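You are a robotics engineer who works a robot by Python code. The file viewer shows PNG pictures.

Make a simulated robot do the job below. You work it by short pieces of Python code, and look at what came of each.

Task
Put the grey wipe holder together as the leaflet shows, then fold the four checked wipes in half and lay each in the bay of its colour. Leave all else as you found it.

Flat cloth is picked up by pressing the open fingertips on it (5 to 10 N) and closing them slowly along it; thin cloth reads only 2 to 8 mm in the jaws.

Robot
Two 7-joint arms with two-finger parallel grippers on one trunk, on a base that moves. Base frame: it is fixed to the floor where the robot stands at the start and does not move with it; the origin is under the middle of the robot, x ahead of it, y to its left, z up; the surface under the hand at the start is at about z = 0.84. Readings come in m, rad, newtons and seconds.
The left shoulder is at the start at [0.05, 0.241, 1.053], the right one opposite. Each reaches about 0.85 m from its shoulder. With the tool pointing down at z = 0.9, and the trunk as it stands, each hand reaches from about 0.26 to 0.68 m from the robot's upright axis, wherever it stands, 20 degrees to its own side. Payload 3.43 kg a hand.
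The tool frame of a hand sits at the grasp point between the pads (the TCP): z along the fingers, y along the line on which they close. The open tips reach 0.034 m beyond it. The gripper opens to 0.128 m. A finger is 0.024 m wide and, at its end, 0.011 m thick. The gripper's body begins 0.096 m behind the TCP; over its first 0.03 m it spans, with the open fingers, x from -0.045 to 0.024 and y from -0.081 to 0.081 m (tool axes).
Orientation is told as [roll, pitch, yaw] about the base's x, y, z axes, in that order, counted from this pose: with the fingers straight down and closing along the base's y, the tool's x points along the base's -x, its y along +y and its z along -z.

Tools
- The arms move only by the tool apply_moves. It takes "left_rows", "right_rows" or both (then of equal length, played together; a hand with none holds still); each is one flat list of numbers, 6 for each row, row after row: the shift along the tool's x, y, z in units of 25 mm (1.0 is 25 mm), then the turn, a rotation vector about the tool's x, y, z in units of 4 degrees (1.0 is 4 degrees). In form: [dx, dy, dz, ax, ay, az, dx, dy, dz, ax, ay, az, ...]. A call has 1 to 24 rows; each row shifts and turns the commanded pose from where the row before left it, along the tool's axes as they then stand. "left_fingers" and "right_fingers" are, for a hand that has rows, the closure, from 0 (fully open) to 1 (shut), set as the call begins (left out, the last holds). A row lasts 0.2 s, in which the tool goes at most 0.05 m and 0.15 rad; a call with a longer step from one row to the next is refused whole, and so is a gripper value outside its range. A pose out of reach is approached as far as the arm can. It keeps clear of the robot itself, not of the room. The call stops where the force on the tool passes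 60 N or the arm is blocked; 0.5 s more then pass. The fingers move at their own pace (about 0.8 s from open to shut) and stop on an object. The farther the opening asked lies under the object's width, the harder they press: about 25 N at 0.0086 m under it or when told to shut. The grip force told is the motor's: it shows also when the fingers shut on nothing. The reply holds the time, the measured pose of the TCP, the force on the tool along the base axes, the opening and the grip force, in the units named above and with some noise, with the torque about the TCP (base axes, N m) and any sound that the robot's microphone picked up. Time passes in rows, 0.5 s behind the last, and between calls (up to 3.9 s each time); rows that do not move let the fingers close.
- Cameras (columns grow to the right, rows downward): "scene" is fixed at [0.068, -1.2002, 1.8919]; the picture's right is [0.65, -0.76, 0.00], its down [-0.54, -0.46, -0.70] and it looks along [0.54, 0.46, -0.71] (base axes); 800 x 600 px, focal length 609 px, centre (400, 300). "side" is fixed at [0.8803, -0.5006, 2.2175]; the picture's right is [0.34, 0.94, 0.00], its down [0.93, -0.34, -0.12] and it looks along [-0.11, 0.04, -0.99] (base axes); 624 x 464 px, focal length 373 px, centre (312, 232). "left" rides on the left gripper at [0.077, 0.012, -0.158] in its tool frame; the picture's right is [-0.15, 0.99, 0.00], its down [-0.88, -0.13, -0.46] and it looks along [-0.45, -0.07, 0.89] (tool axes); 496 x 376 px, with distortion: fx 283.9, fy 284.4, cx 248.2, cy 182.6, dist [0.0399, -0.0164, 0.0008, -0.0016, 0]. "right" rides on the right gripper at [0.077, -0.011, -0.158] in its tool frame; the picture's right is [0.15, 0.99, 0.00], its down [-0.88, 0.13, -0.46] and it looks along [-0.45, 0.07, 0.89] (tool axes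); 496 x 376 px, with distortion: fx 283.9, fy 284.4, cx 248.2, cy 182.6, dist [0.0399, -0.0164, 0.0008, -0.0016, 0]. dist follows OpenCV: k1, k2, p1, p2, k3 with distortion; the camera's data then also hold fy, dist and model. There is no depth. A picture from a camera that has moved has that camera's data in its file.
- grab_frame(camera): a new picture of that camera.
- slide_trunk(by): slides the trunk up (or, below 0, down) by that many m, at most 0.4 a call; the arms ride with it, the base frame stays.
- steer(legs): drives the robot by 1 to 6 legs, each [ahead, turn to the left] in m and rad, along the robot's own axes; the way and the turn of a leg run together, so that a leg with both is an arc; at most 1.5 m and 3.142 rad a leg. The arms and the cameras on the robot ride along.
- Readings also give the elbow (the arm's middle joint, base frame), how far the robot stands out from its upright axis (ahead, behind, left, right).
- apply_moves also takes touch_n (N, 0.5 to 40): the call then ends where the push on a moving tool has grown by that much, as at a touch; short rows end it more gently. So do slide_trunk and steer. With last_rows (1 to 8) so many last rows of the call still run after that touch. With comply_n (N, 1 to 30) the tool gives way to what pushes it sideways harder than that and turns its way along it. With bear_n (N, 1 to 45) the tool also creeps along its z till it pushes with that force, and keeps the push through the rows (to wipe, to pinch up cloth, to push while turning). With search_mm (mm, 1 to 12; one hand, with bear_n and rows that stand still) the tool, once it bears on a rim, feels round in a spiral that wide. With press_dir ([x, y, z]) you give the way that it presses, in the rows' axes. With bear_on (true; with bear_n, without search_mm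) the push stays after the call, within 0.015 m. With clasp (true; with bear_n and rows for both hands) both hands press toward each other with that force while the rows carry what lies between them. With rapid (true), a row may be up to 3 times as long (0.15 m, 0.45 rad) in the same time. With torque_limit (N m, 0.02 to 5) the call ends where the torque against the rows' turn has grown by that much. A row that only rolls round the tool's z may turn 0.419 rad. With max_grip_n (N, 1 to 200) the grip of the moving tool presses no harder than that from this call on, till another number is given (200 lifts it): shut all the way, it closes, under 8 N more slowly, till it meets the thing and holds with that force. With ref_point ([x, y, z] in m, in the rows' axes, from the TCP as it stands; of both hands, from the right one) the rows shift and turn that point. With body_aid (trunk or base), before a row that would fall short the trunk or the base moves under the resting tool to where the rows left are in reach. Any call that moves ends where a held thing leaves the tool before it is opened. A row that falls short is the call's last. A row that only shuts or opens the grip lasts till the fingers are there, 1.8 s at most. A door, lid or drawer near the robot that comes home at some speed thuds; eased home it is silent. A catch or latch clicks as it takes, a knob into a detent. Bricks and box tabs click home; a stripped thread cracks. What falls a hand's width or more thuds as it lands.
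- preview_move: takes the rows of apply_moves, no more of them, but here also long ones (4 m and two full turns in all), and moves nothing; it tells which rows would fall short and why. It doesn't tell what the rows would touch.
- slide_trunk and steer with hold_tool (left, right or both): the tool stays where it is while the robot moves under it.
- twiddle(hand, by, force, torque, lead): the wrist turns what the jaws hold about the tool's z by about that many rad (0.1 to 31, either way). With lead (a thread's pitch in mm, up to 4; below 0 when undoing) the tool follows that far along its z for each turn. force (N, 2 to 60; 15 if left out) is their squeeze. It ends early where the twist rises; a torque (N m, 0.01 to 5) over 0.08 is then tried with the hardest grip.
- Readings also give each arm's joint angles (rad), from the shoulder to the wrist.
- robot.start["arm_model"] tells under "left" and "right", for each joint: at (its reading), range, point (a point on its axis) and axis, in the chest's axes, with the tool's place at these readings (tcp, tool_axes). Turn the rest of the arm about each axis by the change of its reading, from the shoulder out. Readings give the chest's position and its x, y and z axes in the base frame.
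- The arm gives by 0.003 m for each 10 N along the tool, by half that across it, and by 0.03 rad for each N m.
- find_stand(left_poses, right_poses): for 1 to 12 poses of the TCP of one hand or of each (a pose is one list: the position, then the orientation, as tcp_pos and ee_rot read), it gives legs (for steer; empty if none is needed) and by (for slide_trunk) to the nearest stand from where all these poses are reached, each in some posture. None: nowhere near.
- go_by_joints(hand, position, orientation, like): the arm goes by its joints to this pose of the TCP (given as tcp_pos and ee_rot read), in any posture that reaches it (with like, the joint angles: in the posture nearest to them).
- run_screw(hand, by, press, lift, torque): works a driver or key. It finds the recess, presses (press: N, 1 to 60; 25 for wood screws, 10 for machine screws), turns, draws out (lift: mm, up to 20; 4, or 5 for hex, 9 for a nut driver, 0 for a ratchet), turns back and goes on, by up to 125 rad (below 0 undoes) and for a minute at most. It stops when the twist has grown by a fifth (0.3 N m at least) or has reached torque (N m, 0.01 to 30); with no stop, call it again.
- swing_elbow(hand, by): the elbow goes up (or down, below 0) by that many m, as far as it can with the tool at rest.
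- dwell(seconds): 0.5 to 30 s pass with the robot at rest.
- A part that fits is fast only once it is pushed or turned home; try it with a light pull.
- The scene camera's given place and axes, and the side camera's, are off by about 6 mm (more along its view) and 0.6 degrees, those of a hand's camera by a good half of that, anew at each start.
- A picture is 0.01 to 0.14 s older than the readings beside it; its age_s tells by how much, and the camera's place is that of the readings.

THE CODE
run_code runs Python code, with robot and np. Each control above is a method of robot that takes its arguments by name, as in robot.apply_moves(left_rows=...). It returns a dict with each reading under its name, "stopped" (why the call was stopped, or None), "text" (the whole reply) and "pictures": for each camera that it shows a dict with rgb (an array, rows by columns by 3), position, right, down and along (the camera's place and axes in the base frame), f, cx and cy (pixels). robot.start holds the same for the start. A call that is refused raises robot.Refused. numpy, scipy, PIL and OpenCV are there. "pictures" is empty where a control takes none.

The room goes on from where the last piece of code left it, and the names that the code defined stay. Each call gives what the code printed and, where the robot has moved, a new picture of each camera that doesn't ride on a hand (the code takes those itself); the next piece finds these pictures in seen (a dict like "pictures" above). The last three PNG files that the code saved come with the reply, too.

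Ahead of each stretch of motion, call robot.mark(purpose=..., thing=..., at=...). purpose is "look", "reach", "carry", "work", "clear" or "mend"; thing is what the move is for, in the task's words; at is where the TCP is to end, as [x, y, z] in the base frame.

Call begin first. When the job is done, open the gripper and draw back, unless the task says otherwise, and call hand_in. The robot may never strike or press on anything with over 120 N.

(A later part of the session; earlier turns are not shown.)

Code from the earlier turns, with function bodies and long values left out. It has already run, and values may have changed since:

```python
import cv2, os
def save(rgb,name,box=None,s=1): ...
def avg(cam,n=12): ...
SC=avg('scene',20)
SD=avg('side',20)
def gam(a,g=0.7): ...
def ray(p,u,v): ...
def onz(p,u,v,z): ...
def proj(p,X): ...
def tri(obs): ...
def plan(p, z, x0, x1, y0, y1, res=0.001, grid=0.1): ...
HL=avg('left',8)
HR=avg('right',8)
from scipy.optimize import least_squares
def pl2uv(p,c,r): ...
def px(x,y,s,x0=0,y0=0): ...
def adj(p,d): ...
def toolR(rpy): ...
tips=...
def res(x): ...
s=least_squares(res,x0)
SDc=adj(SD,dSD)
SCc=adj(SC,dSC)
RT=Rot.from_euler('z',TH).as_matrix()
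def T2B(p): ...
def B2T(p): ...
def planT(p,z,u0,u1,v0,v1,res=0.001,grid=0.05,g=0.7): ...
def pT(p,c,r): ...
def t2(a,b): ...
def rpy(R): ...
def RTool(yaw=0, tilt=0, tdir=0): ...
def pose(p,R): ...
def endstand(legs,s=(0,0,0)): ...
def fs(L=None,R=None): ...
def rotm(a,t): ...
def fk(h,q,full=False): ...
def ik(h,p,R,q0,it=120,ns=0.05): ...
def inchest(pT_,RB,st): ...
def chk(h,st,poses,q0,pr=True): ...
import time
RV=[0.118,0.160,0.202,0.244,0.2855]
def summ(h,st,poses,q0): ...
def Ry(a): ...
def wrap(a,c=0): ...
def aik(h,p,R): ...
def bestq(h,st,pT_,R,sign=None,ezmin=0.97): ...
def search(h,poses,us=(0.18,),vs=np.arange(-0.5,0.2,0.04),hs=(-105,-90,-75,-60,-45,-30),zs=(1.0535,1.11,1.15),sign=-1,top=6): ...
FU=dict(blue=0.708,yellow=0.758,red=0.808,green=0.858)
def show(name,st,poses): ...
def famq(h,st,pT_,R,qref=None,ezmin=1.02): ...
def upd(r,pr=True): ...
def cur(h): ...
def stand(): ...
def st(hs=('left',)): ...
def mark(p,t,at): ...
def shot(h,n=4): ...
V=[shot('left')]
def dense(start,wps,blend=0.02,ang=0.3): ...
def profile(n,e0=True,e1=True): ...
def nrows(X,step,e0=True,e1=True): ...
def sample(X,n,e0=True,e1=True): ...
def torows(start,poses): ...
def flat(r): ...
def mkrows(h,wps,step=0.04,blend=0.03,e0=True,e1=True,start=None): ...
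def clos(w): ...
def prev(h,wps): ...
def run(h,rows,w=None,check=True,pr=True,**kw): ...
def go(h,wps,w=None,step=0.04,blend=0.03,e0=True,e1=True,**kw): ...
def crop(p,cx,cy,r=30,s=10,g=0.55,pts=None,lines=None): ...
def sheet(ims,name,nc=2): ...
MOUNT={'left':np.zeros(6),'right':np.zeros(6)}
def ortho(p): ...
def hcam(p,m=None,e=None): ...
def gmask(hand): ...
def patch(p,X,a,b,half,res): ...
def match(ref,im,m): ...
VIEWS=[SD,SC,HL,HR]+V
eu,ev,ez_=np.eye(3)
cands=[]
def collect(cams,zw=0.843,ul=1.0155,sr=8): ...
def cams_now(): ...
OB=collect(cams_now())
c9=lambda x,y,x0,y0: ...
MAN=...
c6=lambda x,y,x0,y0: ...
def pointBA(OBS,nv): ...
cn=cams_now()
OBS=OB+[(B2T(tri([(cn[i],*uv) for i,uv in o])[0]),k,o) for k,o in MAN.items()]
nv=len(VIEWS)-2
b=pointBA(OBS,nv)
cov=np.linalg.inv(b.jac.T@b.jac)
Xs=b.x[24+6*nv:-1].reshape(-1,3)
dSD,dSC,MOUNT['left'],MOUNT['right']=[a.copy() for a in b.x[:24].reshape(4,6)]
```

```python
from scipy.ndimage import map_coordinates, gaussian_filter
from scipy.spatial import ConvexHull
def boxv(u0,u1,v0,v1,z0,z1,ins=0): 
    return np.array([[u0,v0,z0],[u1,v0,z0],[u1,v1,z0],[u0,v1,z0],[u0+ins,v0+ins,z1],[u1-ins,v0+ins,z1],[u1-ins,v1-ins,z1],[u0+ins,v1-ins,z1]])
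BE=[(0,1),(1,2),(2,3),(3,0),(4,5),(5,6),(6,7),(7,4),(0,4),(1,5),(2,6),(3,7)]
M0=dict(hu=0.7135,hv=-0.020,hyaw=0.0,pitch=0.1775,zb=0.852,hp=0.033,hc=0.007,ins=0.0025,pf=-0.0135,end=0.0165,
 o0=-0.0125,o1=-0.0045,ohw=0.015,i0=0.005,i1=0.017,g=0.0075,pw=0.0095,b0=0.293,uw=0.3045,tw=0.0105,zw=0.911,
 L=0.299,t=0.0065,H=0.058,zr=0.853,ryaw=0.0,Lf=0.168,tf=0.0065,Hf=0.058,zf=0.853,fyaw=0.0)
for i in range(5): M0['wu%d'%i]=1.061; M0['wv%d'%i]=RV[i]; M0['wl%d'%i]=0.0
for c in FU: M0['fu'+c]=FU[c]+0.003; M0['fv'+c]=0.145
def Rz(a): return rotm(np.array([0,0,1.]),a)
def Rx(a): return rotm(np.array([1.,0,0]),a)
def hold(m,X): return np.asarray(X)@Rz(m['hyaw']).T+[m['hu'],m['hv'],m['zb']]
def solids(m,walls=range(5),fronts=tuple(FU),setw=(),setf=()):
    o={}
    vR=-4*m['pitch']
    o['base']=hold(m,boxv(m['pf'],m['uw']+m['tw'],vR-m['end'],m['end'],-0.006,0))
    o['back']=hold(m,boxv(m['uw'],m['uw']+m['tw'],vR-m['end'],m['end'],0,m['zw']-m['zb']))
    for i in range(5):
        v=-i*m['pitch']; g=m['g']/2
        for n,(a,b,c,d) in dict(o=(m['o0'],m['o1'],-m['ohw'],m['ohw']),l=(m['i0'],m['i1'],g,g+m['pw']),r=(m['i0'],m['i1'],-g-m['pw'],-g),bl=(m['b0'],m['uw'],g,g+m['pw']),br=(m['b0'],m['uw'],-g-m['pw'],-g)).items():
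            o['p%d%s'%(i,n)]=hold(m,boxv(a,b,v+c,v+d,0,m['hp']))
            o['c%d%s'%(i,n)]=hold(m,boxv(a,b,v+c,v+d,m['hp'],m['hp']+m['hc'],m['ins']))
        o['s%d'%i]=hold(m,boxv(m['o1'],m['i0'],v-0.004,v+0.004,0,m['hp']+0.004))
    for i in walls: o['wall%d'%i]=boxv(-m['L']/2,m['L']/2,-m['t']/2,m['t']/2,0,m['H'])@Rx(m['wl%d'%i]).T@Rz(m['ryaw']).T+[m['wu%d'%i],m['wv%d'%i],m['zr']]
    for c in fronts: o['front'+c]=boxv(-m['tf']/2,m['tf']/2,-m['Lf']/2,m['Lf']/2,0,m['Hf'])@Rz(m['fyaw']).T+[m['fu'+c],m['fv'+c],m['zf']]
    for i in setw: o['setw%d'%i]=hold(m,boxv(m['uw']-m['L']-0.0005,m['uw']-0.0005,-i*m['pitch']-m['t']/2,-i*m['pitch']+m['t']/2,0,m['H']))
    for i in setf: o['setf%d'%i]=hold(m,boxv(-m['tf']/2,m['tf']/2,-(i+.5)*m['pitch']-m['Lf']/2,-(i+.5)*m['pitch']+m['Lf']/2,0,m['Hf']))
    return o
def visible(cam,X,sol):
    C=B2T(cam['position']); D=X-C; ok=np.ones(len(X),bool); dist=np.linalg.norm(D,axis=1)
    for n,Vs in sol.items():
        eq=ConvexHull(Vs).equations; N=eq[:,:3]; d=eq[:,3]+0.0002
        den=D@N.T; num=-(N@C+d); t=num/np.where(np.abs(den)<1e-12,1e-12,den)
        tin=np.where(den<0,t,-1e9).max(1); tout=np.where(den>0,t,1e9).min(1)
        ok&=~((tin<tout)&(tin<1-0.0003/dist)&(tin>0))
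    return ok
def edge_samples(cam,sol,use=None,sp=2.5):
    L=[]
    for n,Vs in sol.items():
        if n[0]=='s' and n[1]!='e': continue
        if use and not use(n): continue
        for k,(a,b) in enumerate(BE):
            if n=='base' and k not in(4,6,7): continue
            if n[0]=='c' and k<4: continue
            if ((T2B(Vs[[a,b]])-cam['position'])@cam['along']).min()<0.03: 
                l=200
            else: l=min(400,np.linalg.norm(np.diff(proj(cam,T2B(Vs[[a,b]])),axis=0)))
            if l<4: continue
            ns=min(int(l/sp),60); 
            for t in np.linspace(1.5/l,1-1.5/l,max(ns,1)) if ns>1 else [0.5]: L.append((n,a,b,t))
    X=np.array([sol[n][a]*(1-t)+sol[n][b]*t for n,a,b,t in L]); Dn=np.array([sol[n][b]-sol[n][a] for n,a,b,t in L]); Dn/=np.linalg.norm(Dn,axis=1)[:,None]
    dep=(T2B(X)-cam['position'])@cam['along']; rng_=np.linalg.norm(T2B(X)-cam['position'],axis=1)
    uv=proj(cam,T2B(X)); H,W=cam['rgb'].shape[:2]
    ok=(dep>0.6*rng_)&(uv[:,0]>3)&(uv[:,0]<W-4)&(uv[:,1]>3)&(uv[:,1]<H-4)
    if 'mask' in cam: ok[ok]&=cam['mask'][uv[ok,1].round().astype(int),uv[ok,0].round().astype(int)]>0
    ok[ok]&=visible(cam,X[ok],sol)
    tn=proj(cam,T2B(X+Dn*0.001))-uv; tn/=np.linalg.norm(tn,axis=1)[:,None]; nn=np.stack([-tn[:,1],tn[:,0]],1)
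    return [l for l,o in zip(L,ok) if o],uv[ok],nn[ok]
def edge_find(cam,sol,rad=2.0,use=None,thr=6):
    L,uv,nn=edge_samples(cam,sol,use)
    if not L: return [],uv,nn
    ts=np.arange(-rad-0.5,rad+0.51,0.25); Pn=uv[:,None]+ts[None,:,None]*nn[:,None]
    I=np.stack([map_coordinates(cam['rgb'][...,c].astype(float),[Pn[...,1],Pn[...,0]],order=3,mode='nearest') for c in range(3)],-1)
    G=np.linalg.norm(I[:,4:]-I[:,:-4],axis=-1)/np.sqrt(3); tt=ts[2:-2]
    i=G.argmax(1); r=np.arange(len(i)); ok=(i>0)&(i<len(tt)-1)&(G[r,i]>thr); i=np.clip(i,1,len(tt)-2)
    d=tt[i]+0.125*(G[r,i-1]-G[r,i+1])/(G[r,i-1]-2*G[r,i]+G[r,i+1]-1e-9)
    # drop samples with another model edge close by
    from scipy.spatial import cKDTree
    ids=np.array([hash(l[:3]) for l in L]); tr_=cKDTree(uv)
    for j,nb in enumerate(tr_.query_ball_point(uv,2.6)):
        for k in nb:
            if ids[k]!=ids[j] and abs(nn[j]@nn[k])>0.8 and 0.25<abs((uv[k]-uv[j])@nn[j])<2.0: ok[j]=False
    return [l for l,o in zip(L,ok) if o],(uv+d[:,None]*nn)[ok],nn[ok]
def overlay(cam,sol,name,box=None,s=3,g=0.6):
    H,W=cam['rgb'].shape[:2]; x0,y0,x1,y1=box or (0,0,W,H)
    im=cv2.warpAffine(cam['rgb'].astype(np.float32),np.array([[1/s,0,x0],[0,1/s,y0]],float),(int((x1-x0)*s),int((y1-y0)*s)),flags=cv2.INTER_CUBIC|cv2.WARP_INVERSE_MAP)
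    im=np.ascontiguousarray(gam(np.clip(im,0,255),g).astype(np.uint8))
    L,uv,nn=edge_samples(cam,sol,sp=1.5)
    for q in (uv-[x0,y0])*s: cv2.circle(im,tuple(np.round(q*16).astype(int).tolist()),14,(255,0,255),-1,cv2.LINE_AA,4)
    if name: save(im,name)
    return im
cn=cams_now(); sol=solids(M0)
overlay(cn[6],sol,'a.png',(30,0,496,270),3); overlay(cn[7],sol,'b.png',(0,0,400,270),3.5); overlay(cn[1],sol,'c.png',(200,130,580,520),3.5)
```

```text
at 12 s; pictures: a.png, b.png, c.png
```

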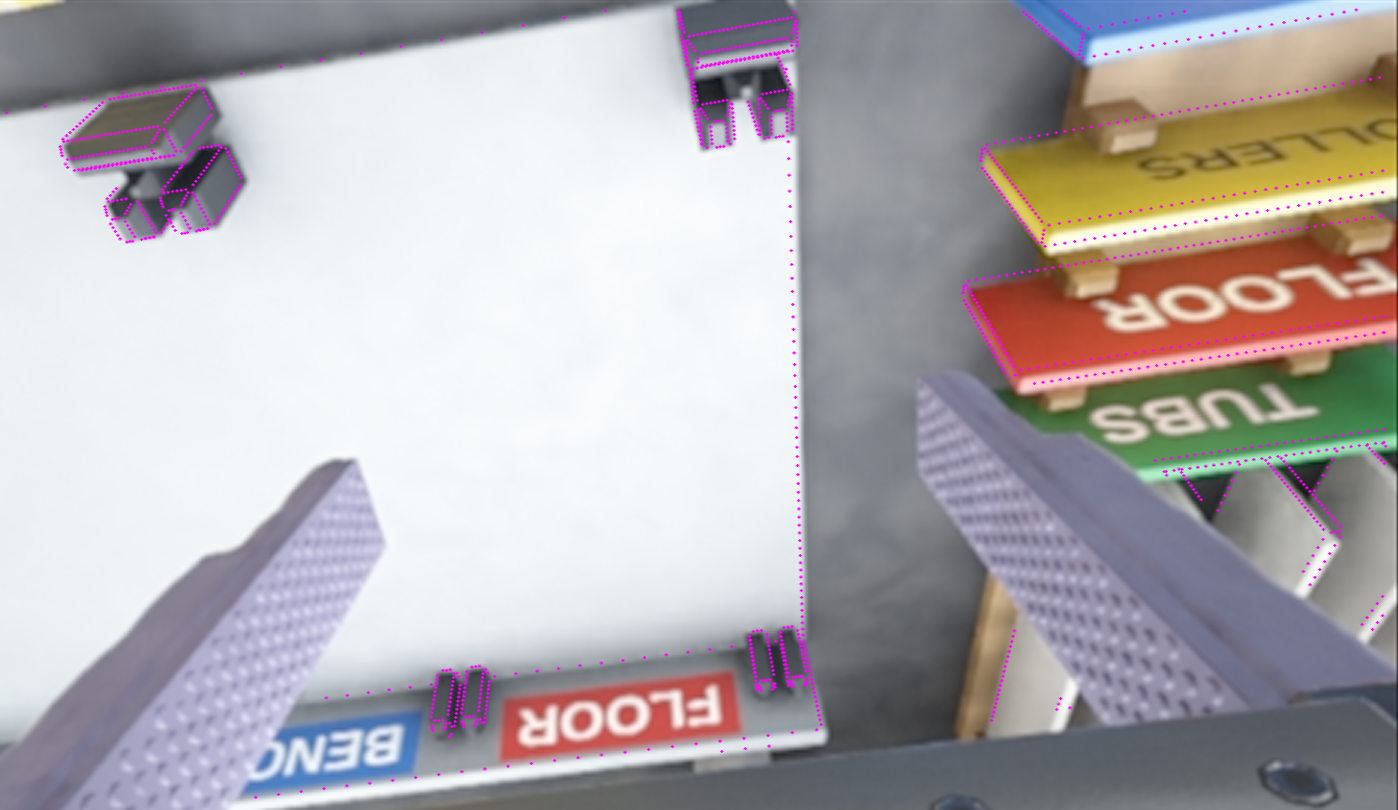

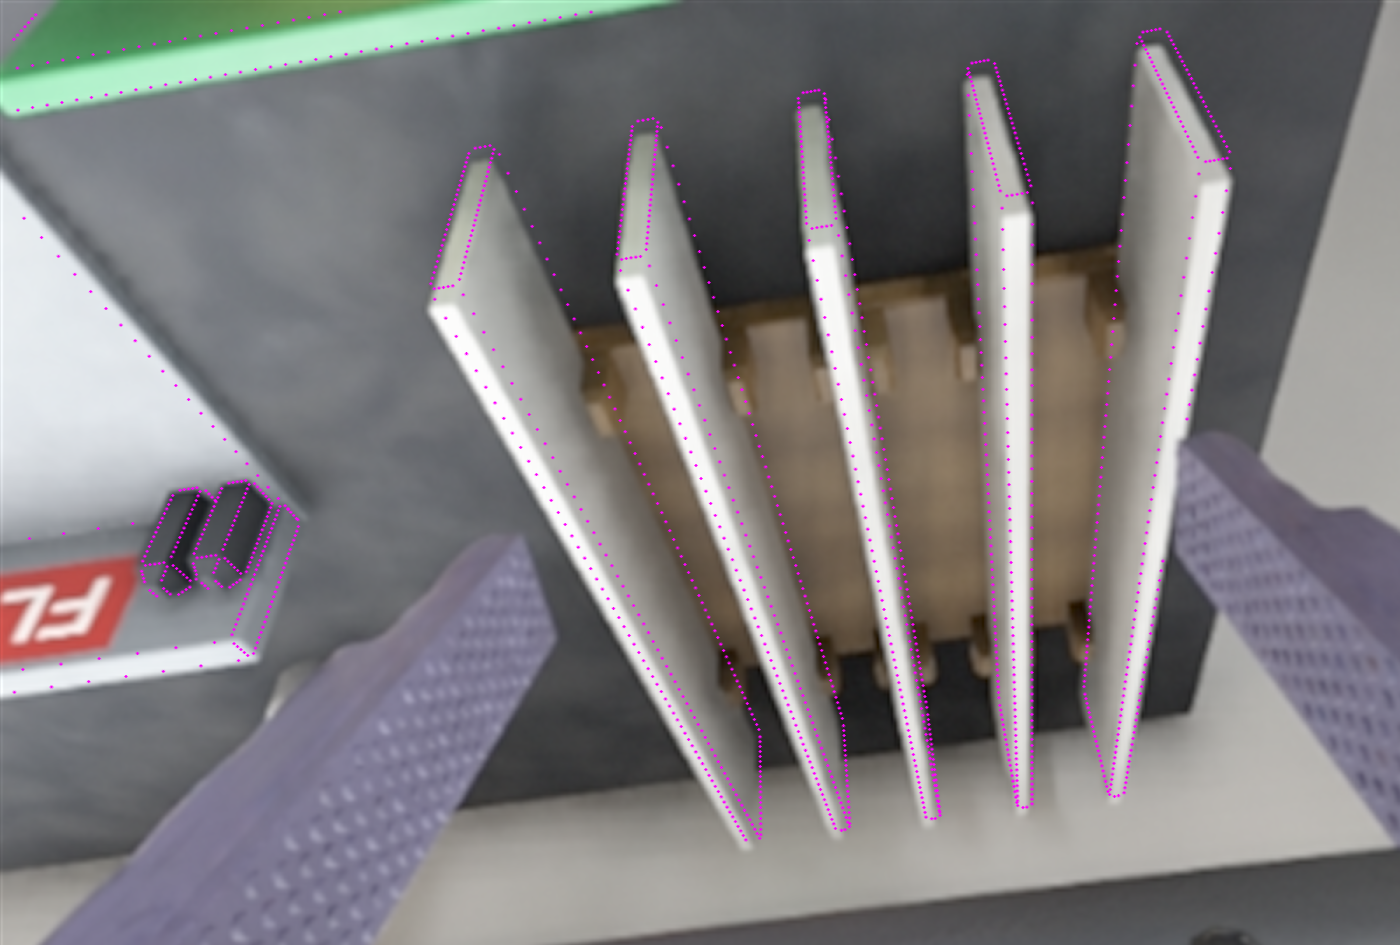

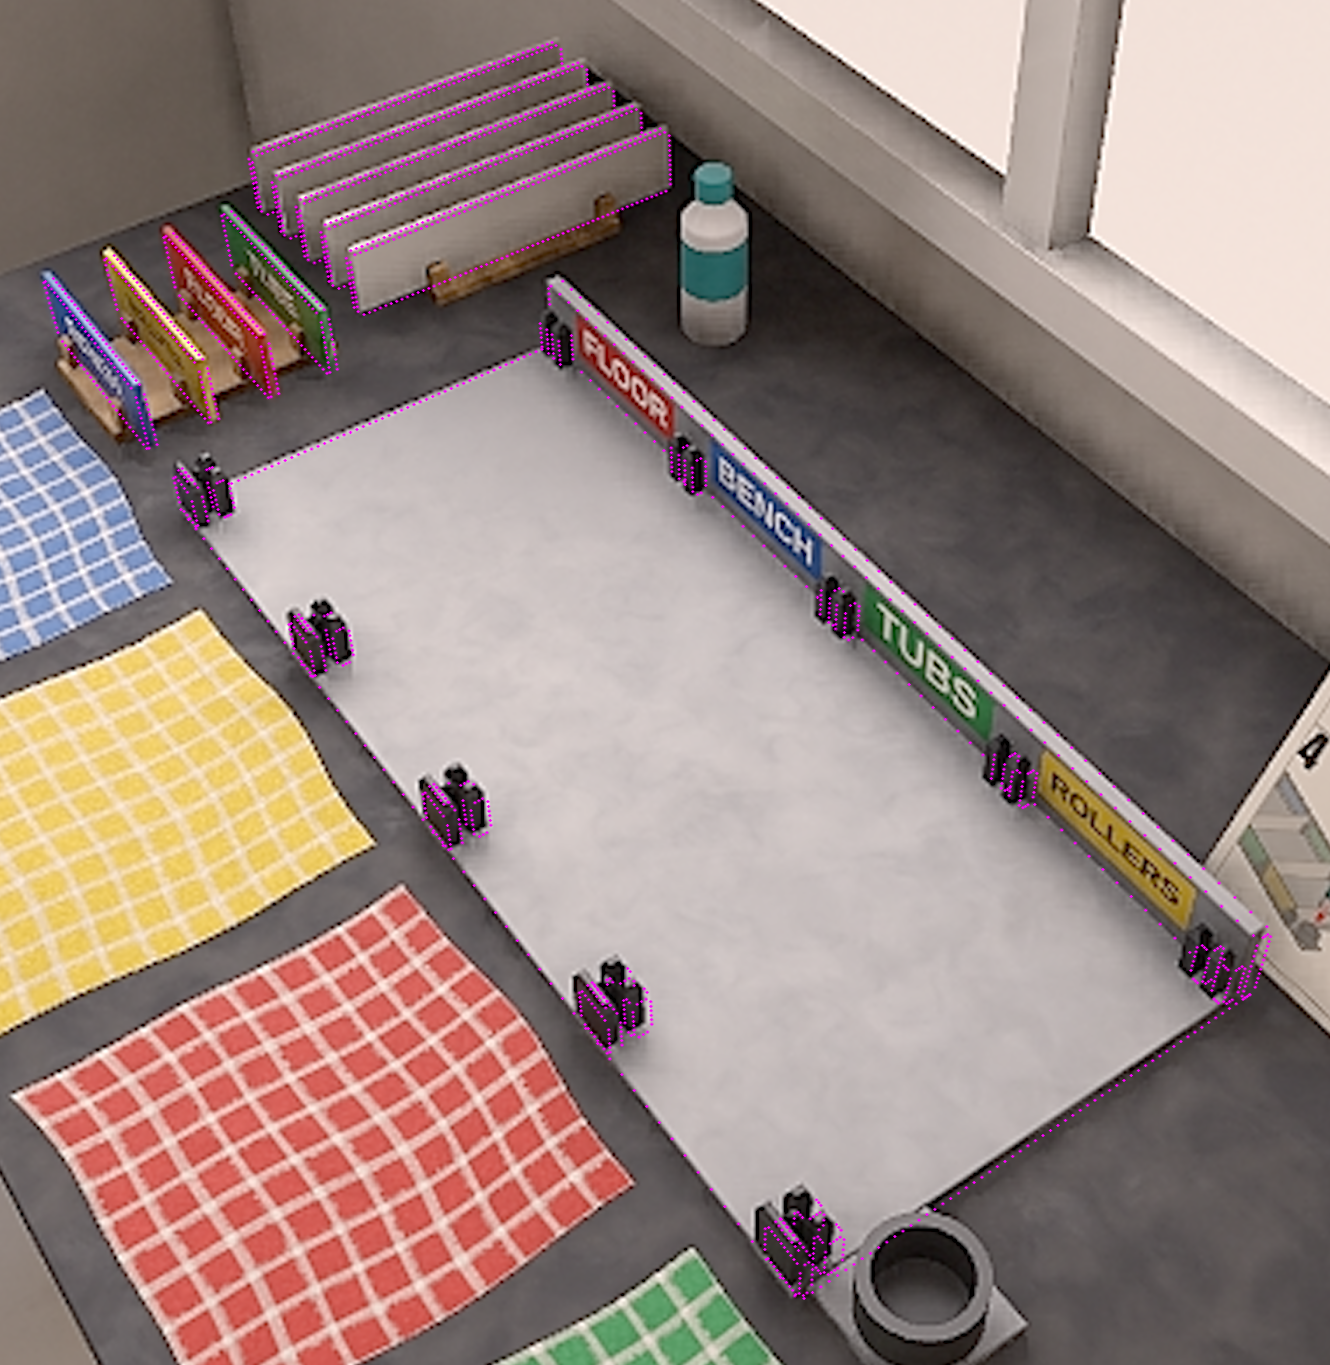

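```python
M=dict(M0); M.update(pitch=0.176,end=0.0185,H=0.06,zr=0.8545,Hf=0.06,zf=0.8545,o0=-0.0115,o1=-0.003,pf=-0.0125,t=0.006,tf=0.006)
for i in range(5): M['wu%d'%i]=1.0635; M['wv%d'%i]=RV[i]-0.0005
VIEWS=[SD,SC,HL,HR]+V
for p in VIEWS: p.setdefault('state',{}); p.setdefault('e',np.zeros(6))
def cams_now(): return [adj(SD,dSD),adj(SC,dSC)]+[camof(p) for p in VIEWS[2:]]
def camof(p,x=None,e=None):
    if 'hand' in p: return hcam(p,x,p.get('e') if e is None else e)
    return adj(p,(dSD if p['f']<400 else dSC) if x is None else x)
OBW=[o for o in OB if o[1]=='wipe']
def fitall(M,free,rad,views,pts=True,pr=True,sig=0.5):
    global dSD,dSC
    E=[]
    for i in views:
        p=VIEWS[i]; c=camof(p); sol=solids(M,**p['state'])
        try: E.append((i,)+edge_find(c,sol,rad if 'hand' in p else min(rad,1.5)))
        except Exception as ex: print('skip',i,ex)
    E=[e for e in E if len(e[1])]
    # weights: long edges are correlated
    Wt=[]
    for i,L,uv,nn in E:
        from collections import Counter
        cnt=Counter(l[:3] for l in L); Wt.append(np.array([1/np.sqrt(max(1,cnt[l[:3]]/4)) for l in L]))
    nv=len(VIEWS); hv=[i for i in range(nv) if 'hand' in VIEWS[i]]; nh=len(hv); nf=len(free)
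    OBS=OBW if pts else []; X0=np.array([o[0][:2] for o in OBS]).reshape(-1,2)
    idx={i:([j for j,o in enumerate(OBS) for k,_ in o[2] if k==i],np.array([u for o in OBS for k,u in o[2] if k==i])) for i in range(nv)}
    Mp=np.array([M[k] for k in free]); cache={}
    pre=[]
    for i,L,uv,nn in E:
        names=sorted(set(l[0] for l in L)); ni={n:j for j,n in enumerate(names)}
        pre.append((names,np.array([ni[l[0]] for l in L]),np.array([l[1] for l in L]),np.array([l[2] for l in L]),np.array([l[3] for l in L])[:,None]))
    def f(x):
        m=dict(M); m.update(zip(free,x[24+6*nh:24+6*nh+nf])); cs=[]
        for i,p in enumerate(VIEWS):
            if 'hand' in p: j=hv.index(i); cs.append(camof(p,x[12:18] if p['hand']=='left' else x[18:24],x[24+6*j:30+6*j]))
            else: cs.append(camof(p,x[:6] if p['f']<400 else x[6:12]))
        r=[x[:12]/np.tile([.005]*3+[.008]*3,2),x[12:24]/np.tile([.003]*3+[.005]*3,2),x[24:24+6*nh]/np.tile([.0005]*3+[.0012]*3,nh),(x[24+6*nh:24+6*nh+nf]-Mp)/0.01]
        key=x[24+6*nh:24+6*nh+nf].tobytes()
        if key not in cache: cache.clear(); cache[key]=solids(m,setw=range(5),setf=range(4))
        sol=cache[key]
        for (i,L,uv,nn),w,(names,ni,a,b,t) in zip(E,Wt,pre):
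            A=np.array([sol[n] for n in names]); X=A[ni,a]*(1-t)+A[ni,b]*t
            d=((proj(cs[i],T2B(X))-uv)*nn).sum(1)/sig
            r.append(w*np.sign(d)*np.sqrt(np.log1p(d*d)))
        if pts:
            Xs=np.c_[x[24+6*nh+nf:-1].reshape(-1,2),np.full(len(OBS),x[-1])]
            for i,c in enumerate(cs):
                if idx[i][0]: d=((proj(c,T2B(Xs[idx[i][0]]))-idx[i][1])/0.6).ravel(); r.append(np.sign(d)*np.sqrt(np.log1p(d*d)))
        r.append([(x[-1]-0.845)/0.01])
        for X,a,b in tips:
            r.append((proj(cs[0],X)-px(*a,5,210,0))/1.0)
            if b: r.append((proj(cs[1],X)-px(*b,2.5,0,80))/2)
        for g in EXTRA: r.append(g(x,m))
        return np.concatenate(r)
    x0=np.r_[dSD,dSC,MOUNT['left'],MOUNT['right'],np.concatenate([VIEWS[i]['e'] for i in hv]),Mp,X0.ravel(),0.846]
    b=least_squares(f,x0,x_scale=0.001,max_nfev=12)
    dSD,dSC,MOUNT['left'],MOUNT['right']=[a.copy() for a in b.x[:24].reshape(4,6)]
    for j,i in enumerate(hv): VIEWS[i]['e']=b.x[24+6*j:30+6*j].copy()
    M.update(zip(free,b.x[24+6*nh:24+6*nh+nf]))
    if pr:
        sdv=np.sqrt(np.diag(np.linalg.inv(b.jac.T@b.jac)))
        print('cost',round(b.cost,1),len(b.fun),[(e[0],len(e[1])) for e in E],'zwipe',round(b.x[-1],4)); print(b.x[:24].reshape(4,6)); print('sd left',sdv[12:18])
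        print(b.x[24:24+6*nh].reshape(-1,6))
        print(', '.join('%s %.4f(%.1f)'%(k,M[k],1000*sdv[24+6*nh+j]) for j,k in enumerate(free)))
    return b
EXTRA=[]
t0=time.time()
free=list(M)
fitall(M,free,3.0,[0,1,4,5,6,7],pr=False); fitall(M,free,1.5,[0,1,4,5,6,7]); print(time.time()-t0)
cn=cams_now(); sol=solids(M)
overlay(cn[6],sol,'a.png',(30,0,496,270),3); overlay(cn[7],sol,'b.png',(0,0,400,270),3.5)
```

```text
cost 198.1 4175 [(0, 383), (1, 673), (4, 84), (5, 432), (6, 848), (7, 1158)] zwipe 0.8446
[[ 0.0007 -0.0027  0.0015 -0.0006 -0.0059 -0.0032]
 [-0.0008 -0.0025 -0.0009  0.0058  0.0051  0.0013]
 [-0.0029  0.0012  0.0017 -0.0058 -0.0047  0.0007]
 [ 0.0003 -0.001  -0.0086  0.0087 -0.0032 -0.0071]]
sd left [0.0008 0.0008 0.0013 0.0009 0.001  0.0012]
[[-0.      0.0001 -0.0001  0.0005  0.0001  0.    ]
 [-0.     -0.      0.0002 -0.0005 -0.0002  0.0004]
 [-0.0002 -0.0002 -0.0002 -0.0005  0.0006  0.    ]
 [ 0.0001  0.0001 -0.0001  0.0004 -0.0001  0.0001]
 [-0.0001  0.0001  0.0001  0.0005 -0.0004 -0.0004]
 [-0.0001 -0.0001  0.0003 -0.0004  0.0001  0.0003]]
hu 0.7145(3.6), hv -0.0201(0.8), hyaw -0.0023(1.2), pitch 0.1758(0.2), zb 0.8515(1.5), hp 0.0334(0.2), hc 0.0063(0.2), ins 0.0026(0.1), pf -0.0127(3.5), end 0.0194(0.2), o0 -0.0116(3.5), o1 -0.0023(3.5), ohw 0.0157(0.1), i0 0.0052(3.5), i1 0.0171(3.5), g 0.0083(0.1), pw 0.0096(0.1), b0 0.2927(3.6), uw 0.3050(3.6), tw 0.0115(0.4), zw 0.9102(1.4), L 0.2961(0.7), t 0.0061(0.1), H 0.0590(0.3), zr 0.8556(1.5), ryaw -0.0022(1.6), Lf 0.1624(0.9), tf 0.0054(0.1), Hf 0.0587(0.4), zf 0.8562(1.5), fyaw 0.0054(2.2), wu0 1.0624(1.2), wv0 0.1163(1.1), wl0 -0.0009(4.7), wu1 1.0624(1.2), wv1 0.1583(1.1), wl1 0.0001(5.0), wu2 1.0624(1.2), wv2 0.2002(1.1), wl2 0.0038(4.0), wu3 1.0624(1.2), wv3 0.2420(1.1), wl3 -0.0029(4.5), wu4 1.0625(1.3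), wv4 0.2839(1.2), wl4 -0.0020(4.9), fublue 0.7117(0.8), fvblue 0.1425(1.0), fuyellow 0.7614(0.9), fvyellow 0.1424(1.0), fured 0.8114(0.9), fvred 0.1426(1.1), fugreen 0.8613(0.9), fvgreen 0.1432(1.1)
8.856856346130371
at 12 s; pictures: a.png, b.png
```

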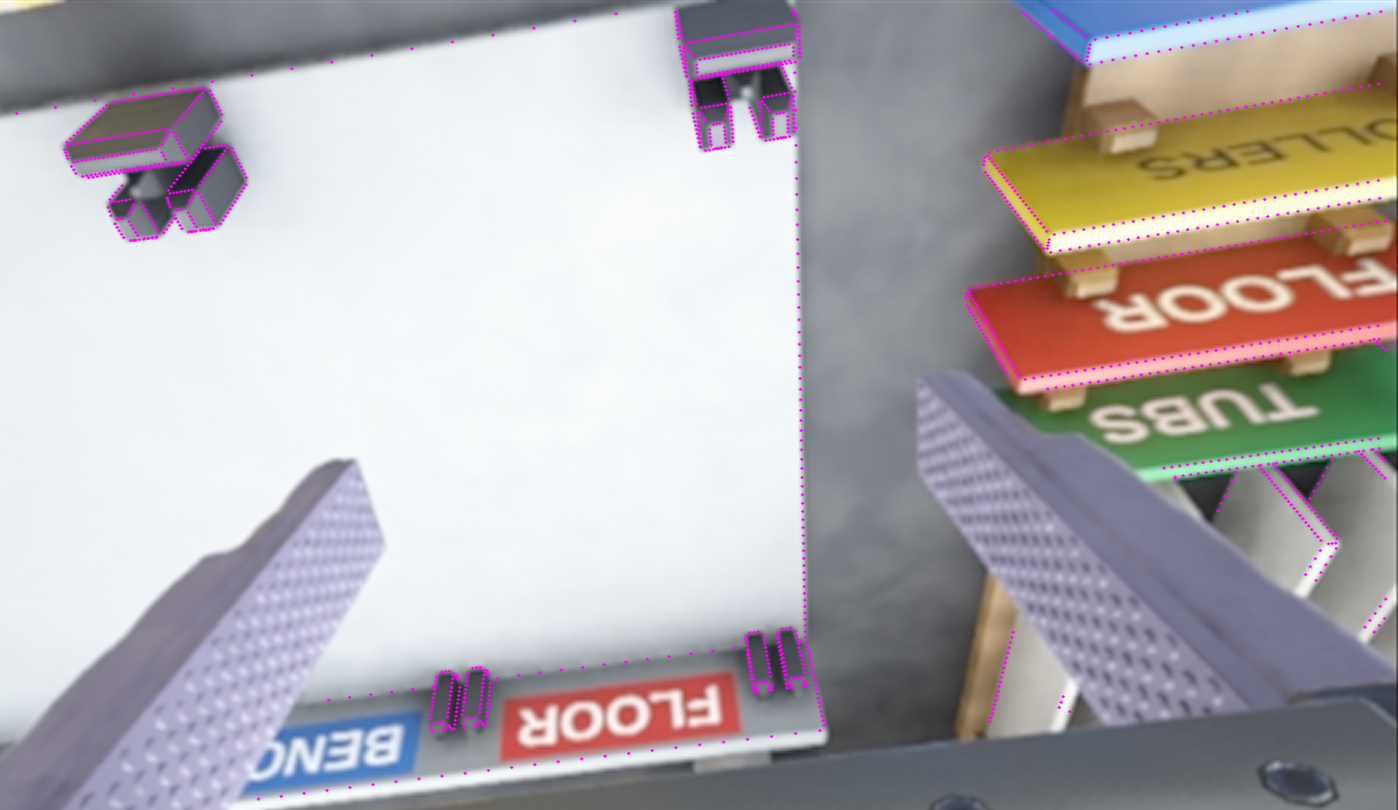

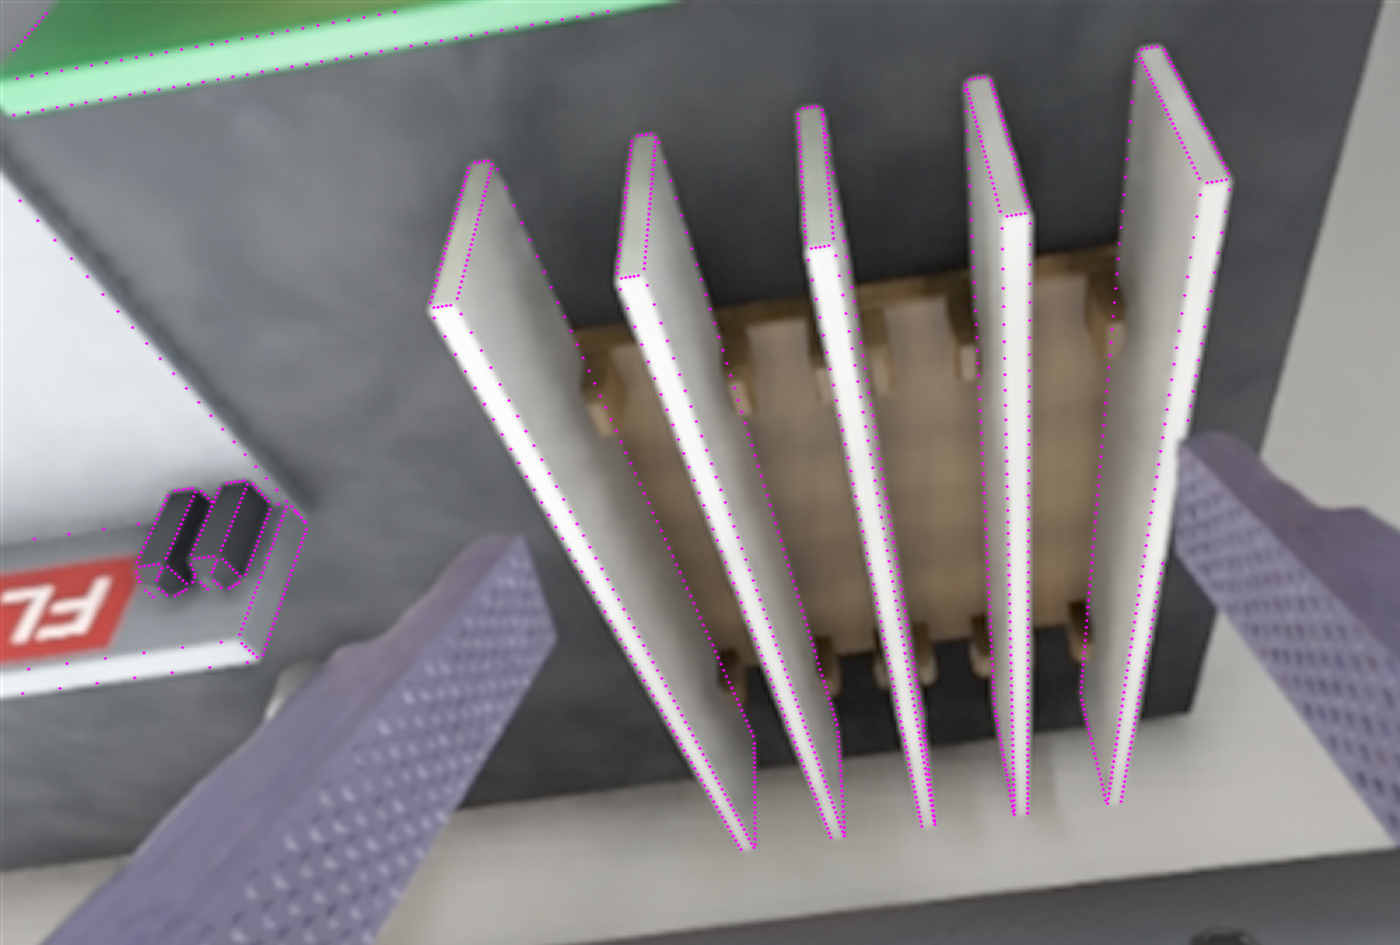

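```python
YAW=np.degrees(-0.0022)
R30=RTool(YAW,30,YAW)
import builtins
_run=run
def run(h,rows,w=None,check=True,pr=True,**kw):
    rows=np.asarray(rows)
    if check:
        t=robot.preview_move(**{h+'_rows':flat(rows[:24])})['text']
        if 'every row is in reach' not in t: print('PREVIEW:',t); raise RuntimeError('short')
    for i in range(0,len(rows),24):
        a={h+'_rows':flat(rows[i:i+24])}
        if w is not None: a[h+'_fingers']=clos(w)
        r=upd(robot.apply_moves(**a,**kw),False)
        ex=[l for l in r['text'].split('\n') if not any(l.startswith(k) for k in('time_s','left_','right_','trunk travel','robot x','stands out','chest','left joints','right joints'))]
        if ex: print('  >>',ex)
        if r['stopped']: break
    if pr: st((h,))
    return r
go('left',[([1.02,0.275,0.985],R30),([1.045,M['wv4'],0.962],R30)],w=0.026,step=0.03)
p=shot('left'); PG=p
im=overlay(camof(p,e=np.zeros(6)),solids(M),'a.png',(100,0,400,280),4)
```

```text
left T [1.0456 0.284  0.9623] rpy [ -0.23 -30.19   0.19] F [-0.3  1.1  0.2] Tq [-0.1  -0.14  0.  ] w 0.0262 g 0.0 q [ 2.05  1.83 -1.59  0.96  1.16 -1.34  0.11] elb z 1.088
  t 14.3 stand [  0.1734   0.008  -58.2978   1.1151] stopped None
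at 14 s; pictures: scene, side, a.png
```

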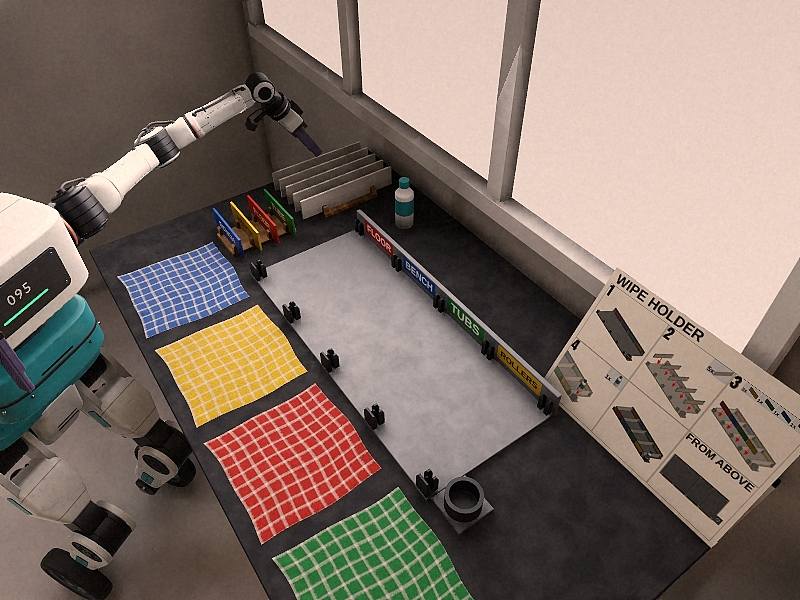

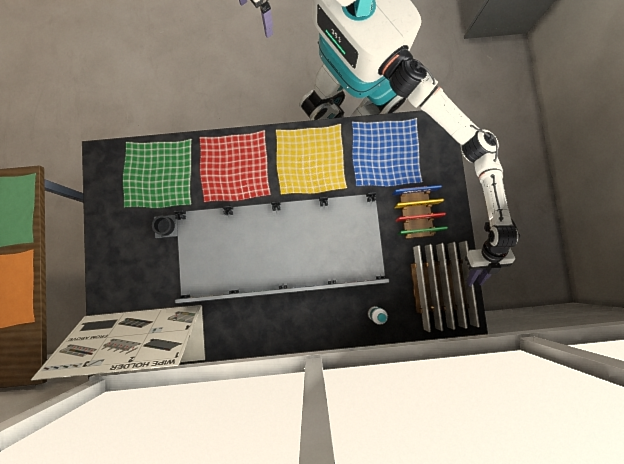

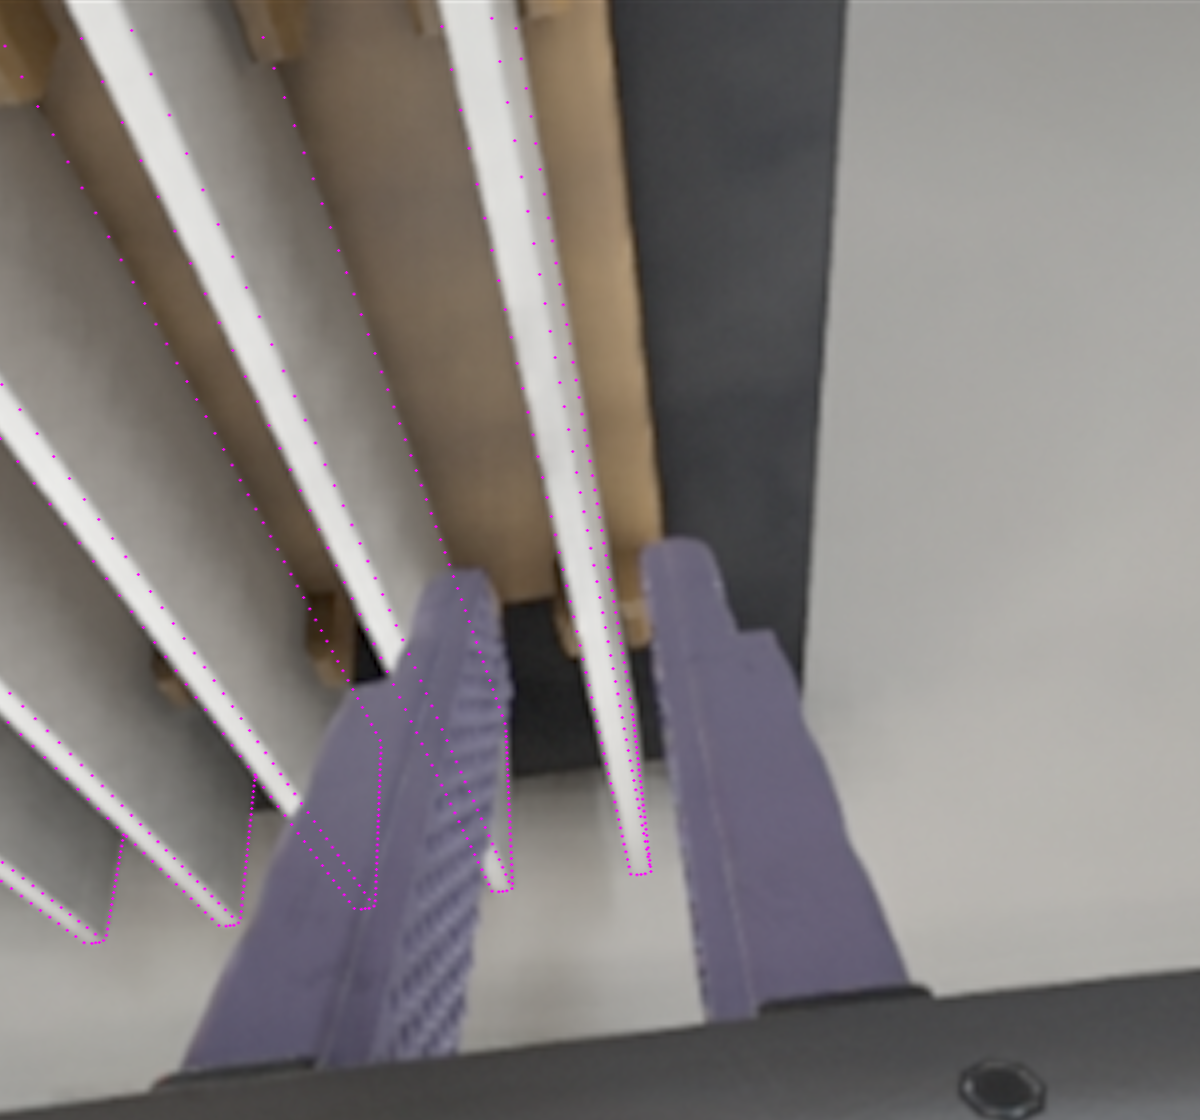

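```python
def hold_rows(n=1): return np.zeros((n,6))
go('left',[([1.055,M['wv4'],0.908],R30)],step=0.02)
r=run('left',hold_rows(1),w=0.0,check=False)
p=shot('left'); PG2=p
def toolpts(p,X): return proj(camof(p,e=np.zeros(6)),p['tcp']+np.asarray(X)@p['R'].T)
im=overlay(camof(p,e=np.zeros(6)),solids(M),None,(100,0,400,280),4)
for y in(-0.003,0.003):
    for q in (toolpts(p,[[0.012,y,z] for z in np.linspace(-0.06,0.034,20)])-[100,0])*4: cv2.circle(im,tuple(np.round(q).astype(int).tolist()),1,(0,255,0),-1)
save(im,'a.png')
```

```text
left T [1.0549 0.2847 0.9075] rpy [  0.17 -29.79   0.07] F [-0.   0.4 -0.3] Tq [-0.05 -0.14  0.18] w 0.0262 g 0.0 q [ 2.08  1.82 -1.82  0.9   1.26 -1.18  0.11] elb z 1.081
  t 15.5 stand [  0.1732   0.008  -58.2978   1.1141] stopped None
left T [1.0549 0.2847 0.9076] rpy [  0.17 -29.79  -0.04] F [-0.   1.6  0.8] Tq [-0.23 -0.05  0.05] w 0.0056 g 25.2 q [ 2.08  1.82 -1.82  0.9   1.26 -1.18  0.11] elb z 1.081
  t 16.5 stand [  0.1734   0.008  -58.3033   1.1141] stopped None
at 17 s; pictures: scene, side, a.png
```

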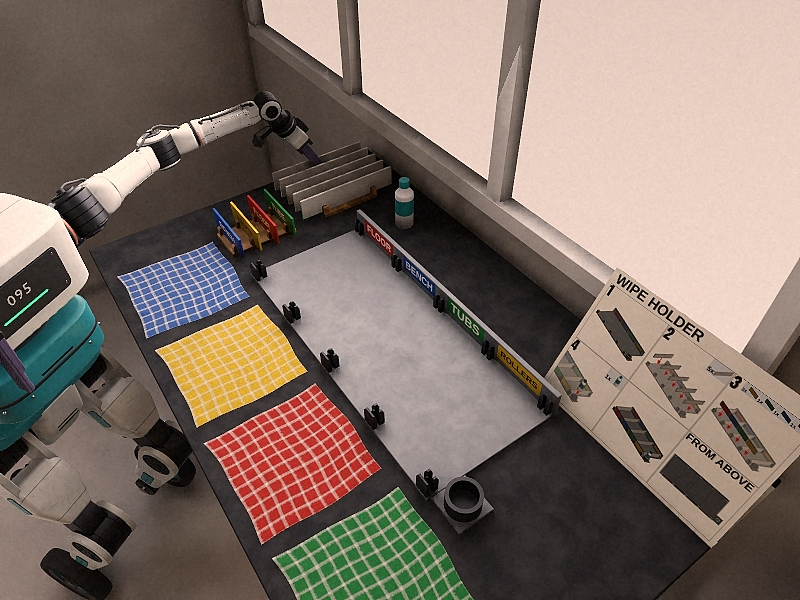

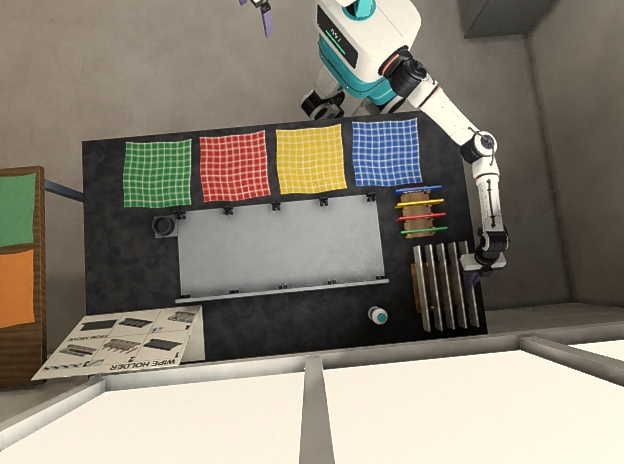

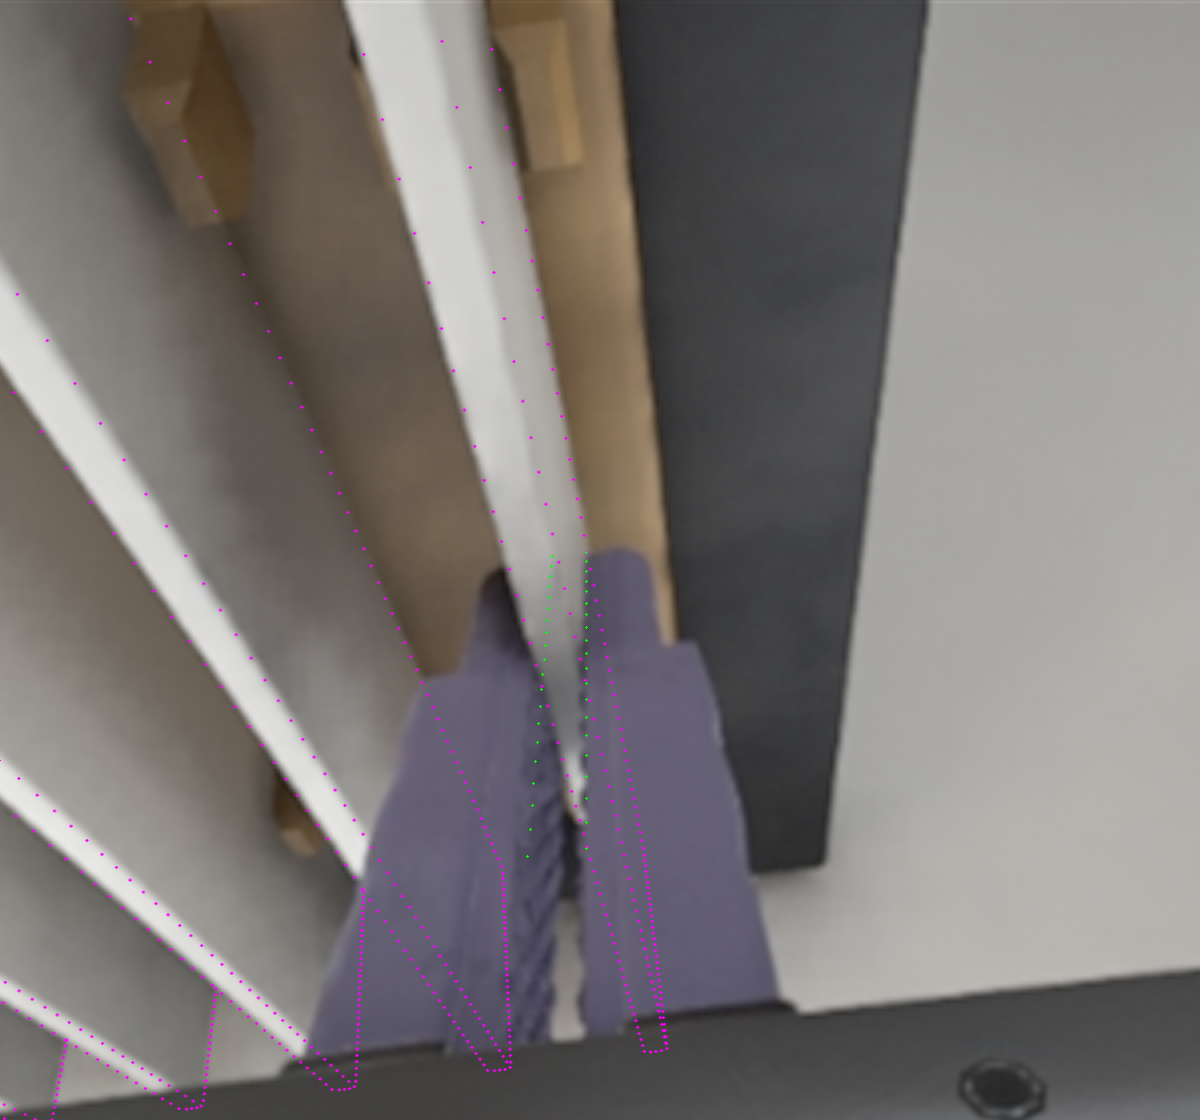

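```python
def grasp_info(i):
    p,R=cur('left'); Rw=RT@Rz(M['ryaw'])
    # part frame in tool: keep u, z and pitch from the model, centre and square it in the pads
    Rr=R.T@Rw; y=np.array([0,1.,0]); x=Rr[:,0]-y*Rr[1,0]; x/=np.linalg.norm(x); Rr=np.stack([x,y,np.cross(x,y)],1)
    t=R.T@T2B(np.array([M['wu%d'%i],M['wv%d'%i],M['zr']])-p); t-=y*t[1]
    t=t+Rr[:,1]*0
    return Rr,t
def tool_for(G,pos,yaw):
    Rw=RT@Rz(yaw); R=Rw@G[0].T; return np.array(pos)-B2T(R@G[1]),R
def slotpos(i,dz=0,du=0): return hold(M,[0.1551+du,-i*M['pitch'],dz])
G=grasp_info(4); print(G)
p0,R0=cur('left')
tgt=tool_for(G,slotpos(0,0.046,-0.002),M['hyaw']); print(tgt[0])
mark('carry','grey wall of the wipe holder',tool_for(G,slotpos(0),M['hyaw'])[0])
up=tool_for(G,slotpos(0,0.083,-0.004),M['hyaw'])
go('left',[(p0+[0,0,0.085],R0),up,tgt],step=0.03,blend=0.022)
def held_solid(G,dims,h='left'):
    p,R=cur(h); Vs=boxv(-dims[0]/2,dims[0]/2,-dims[1]/2,dims[1]/2,0,dims[2]); return p+B2T((Vs@G[0].T+G[1])@R.T)
def fixed(n=8):
    a=avg('scene',n);b=avg('side',n); return adj(a,dSC),adj(b,dSD)
sol=solids(M,walls=range(4)); sol['held']=held_solid(G,(M['L'],M['t'],M['H'])); print(sol['held'])
a,b=fixed(); overlay(a,sol,'a.png',(235,175,385,295),8); overlay(b,sol,'b.png',(345,180,415,295),10)
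p=shot('left'); overlay(camof(p,e=np.zeros(6)),sol,'c.png',(100,0,400,280),4);
```

```text
(array([[-0.8678,  0.    , -0.4969],
       [ 0.    ,  1.    ,  0.    ],
       [ 0.4969,  0.    , -0.8678]]), array([0.0192, 0.    , 0.0489]))
[ 0.8599 -0.0205  0.9495]
left T [ 0.8584 -0.0206  0.9483] rpy [  0.17 -29.91  -0.21] F [ 0.   0.  -1.1] Tq [ 0.05 -0.05  0.22] w 0.0056 g 24.8 q [ 1.93  1.68 -1.78  2.03  1.09 -1.61  1.32] elb z 1.106
  t 20.5 stand [  0.1734   0.008  -58.3033   1.1144] stopped None
[[ 0.7181 -0.0232  0.896 ]
 [ 1.0142 -0.0239  0.8966]
 [ 1.0142 -0.0178  0.8966]
 [ 0.7181 -0.0172  0.896 ]
 [ 0.718  -0.0234  0.955 ]
 [ 1.0141 -0.024   0.9556]
 [ 1.0141 -0.018   0.9557]
 [ 0.718  -0.0173  0.9551]]
at 21 s; pictures: scene, side, a.png, b.png, c.png
```

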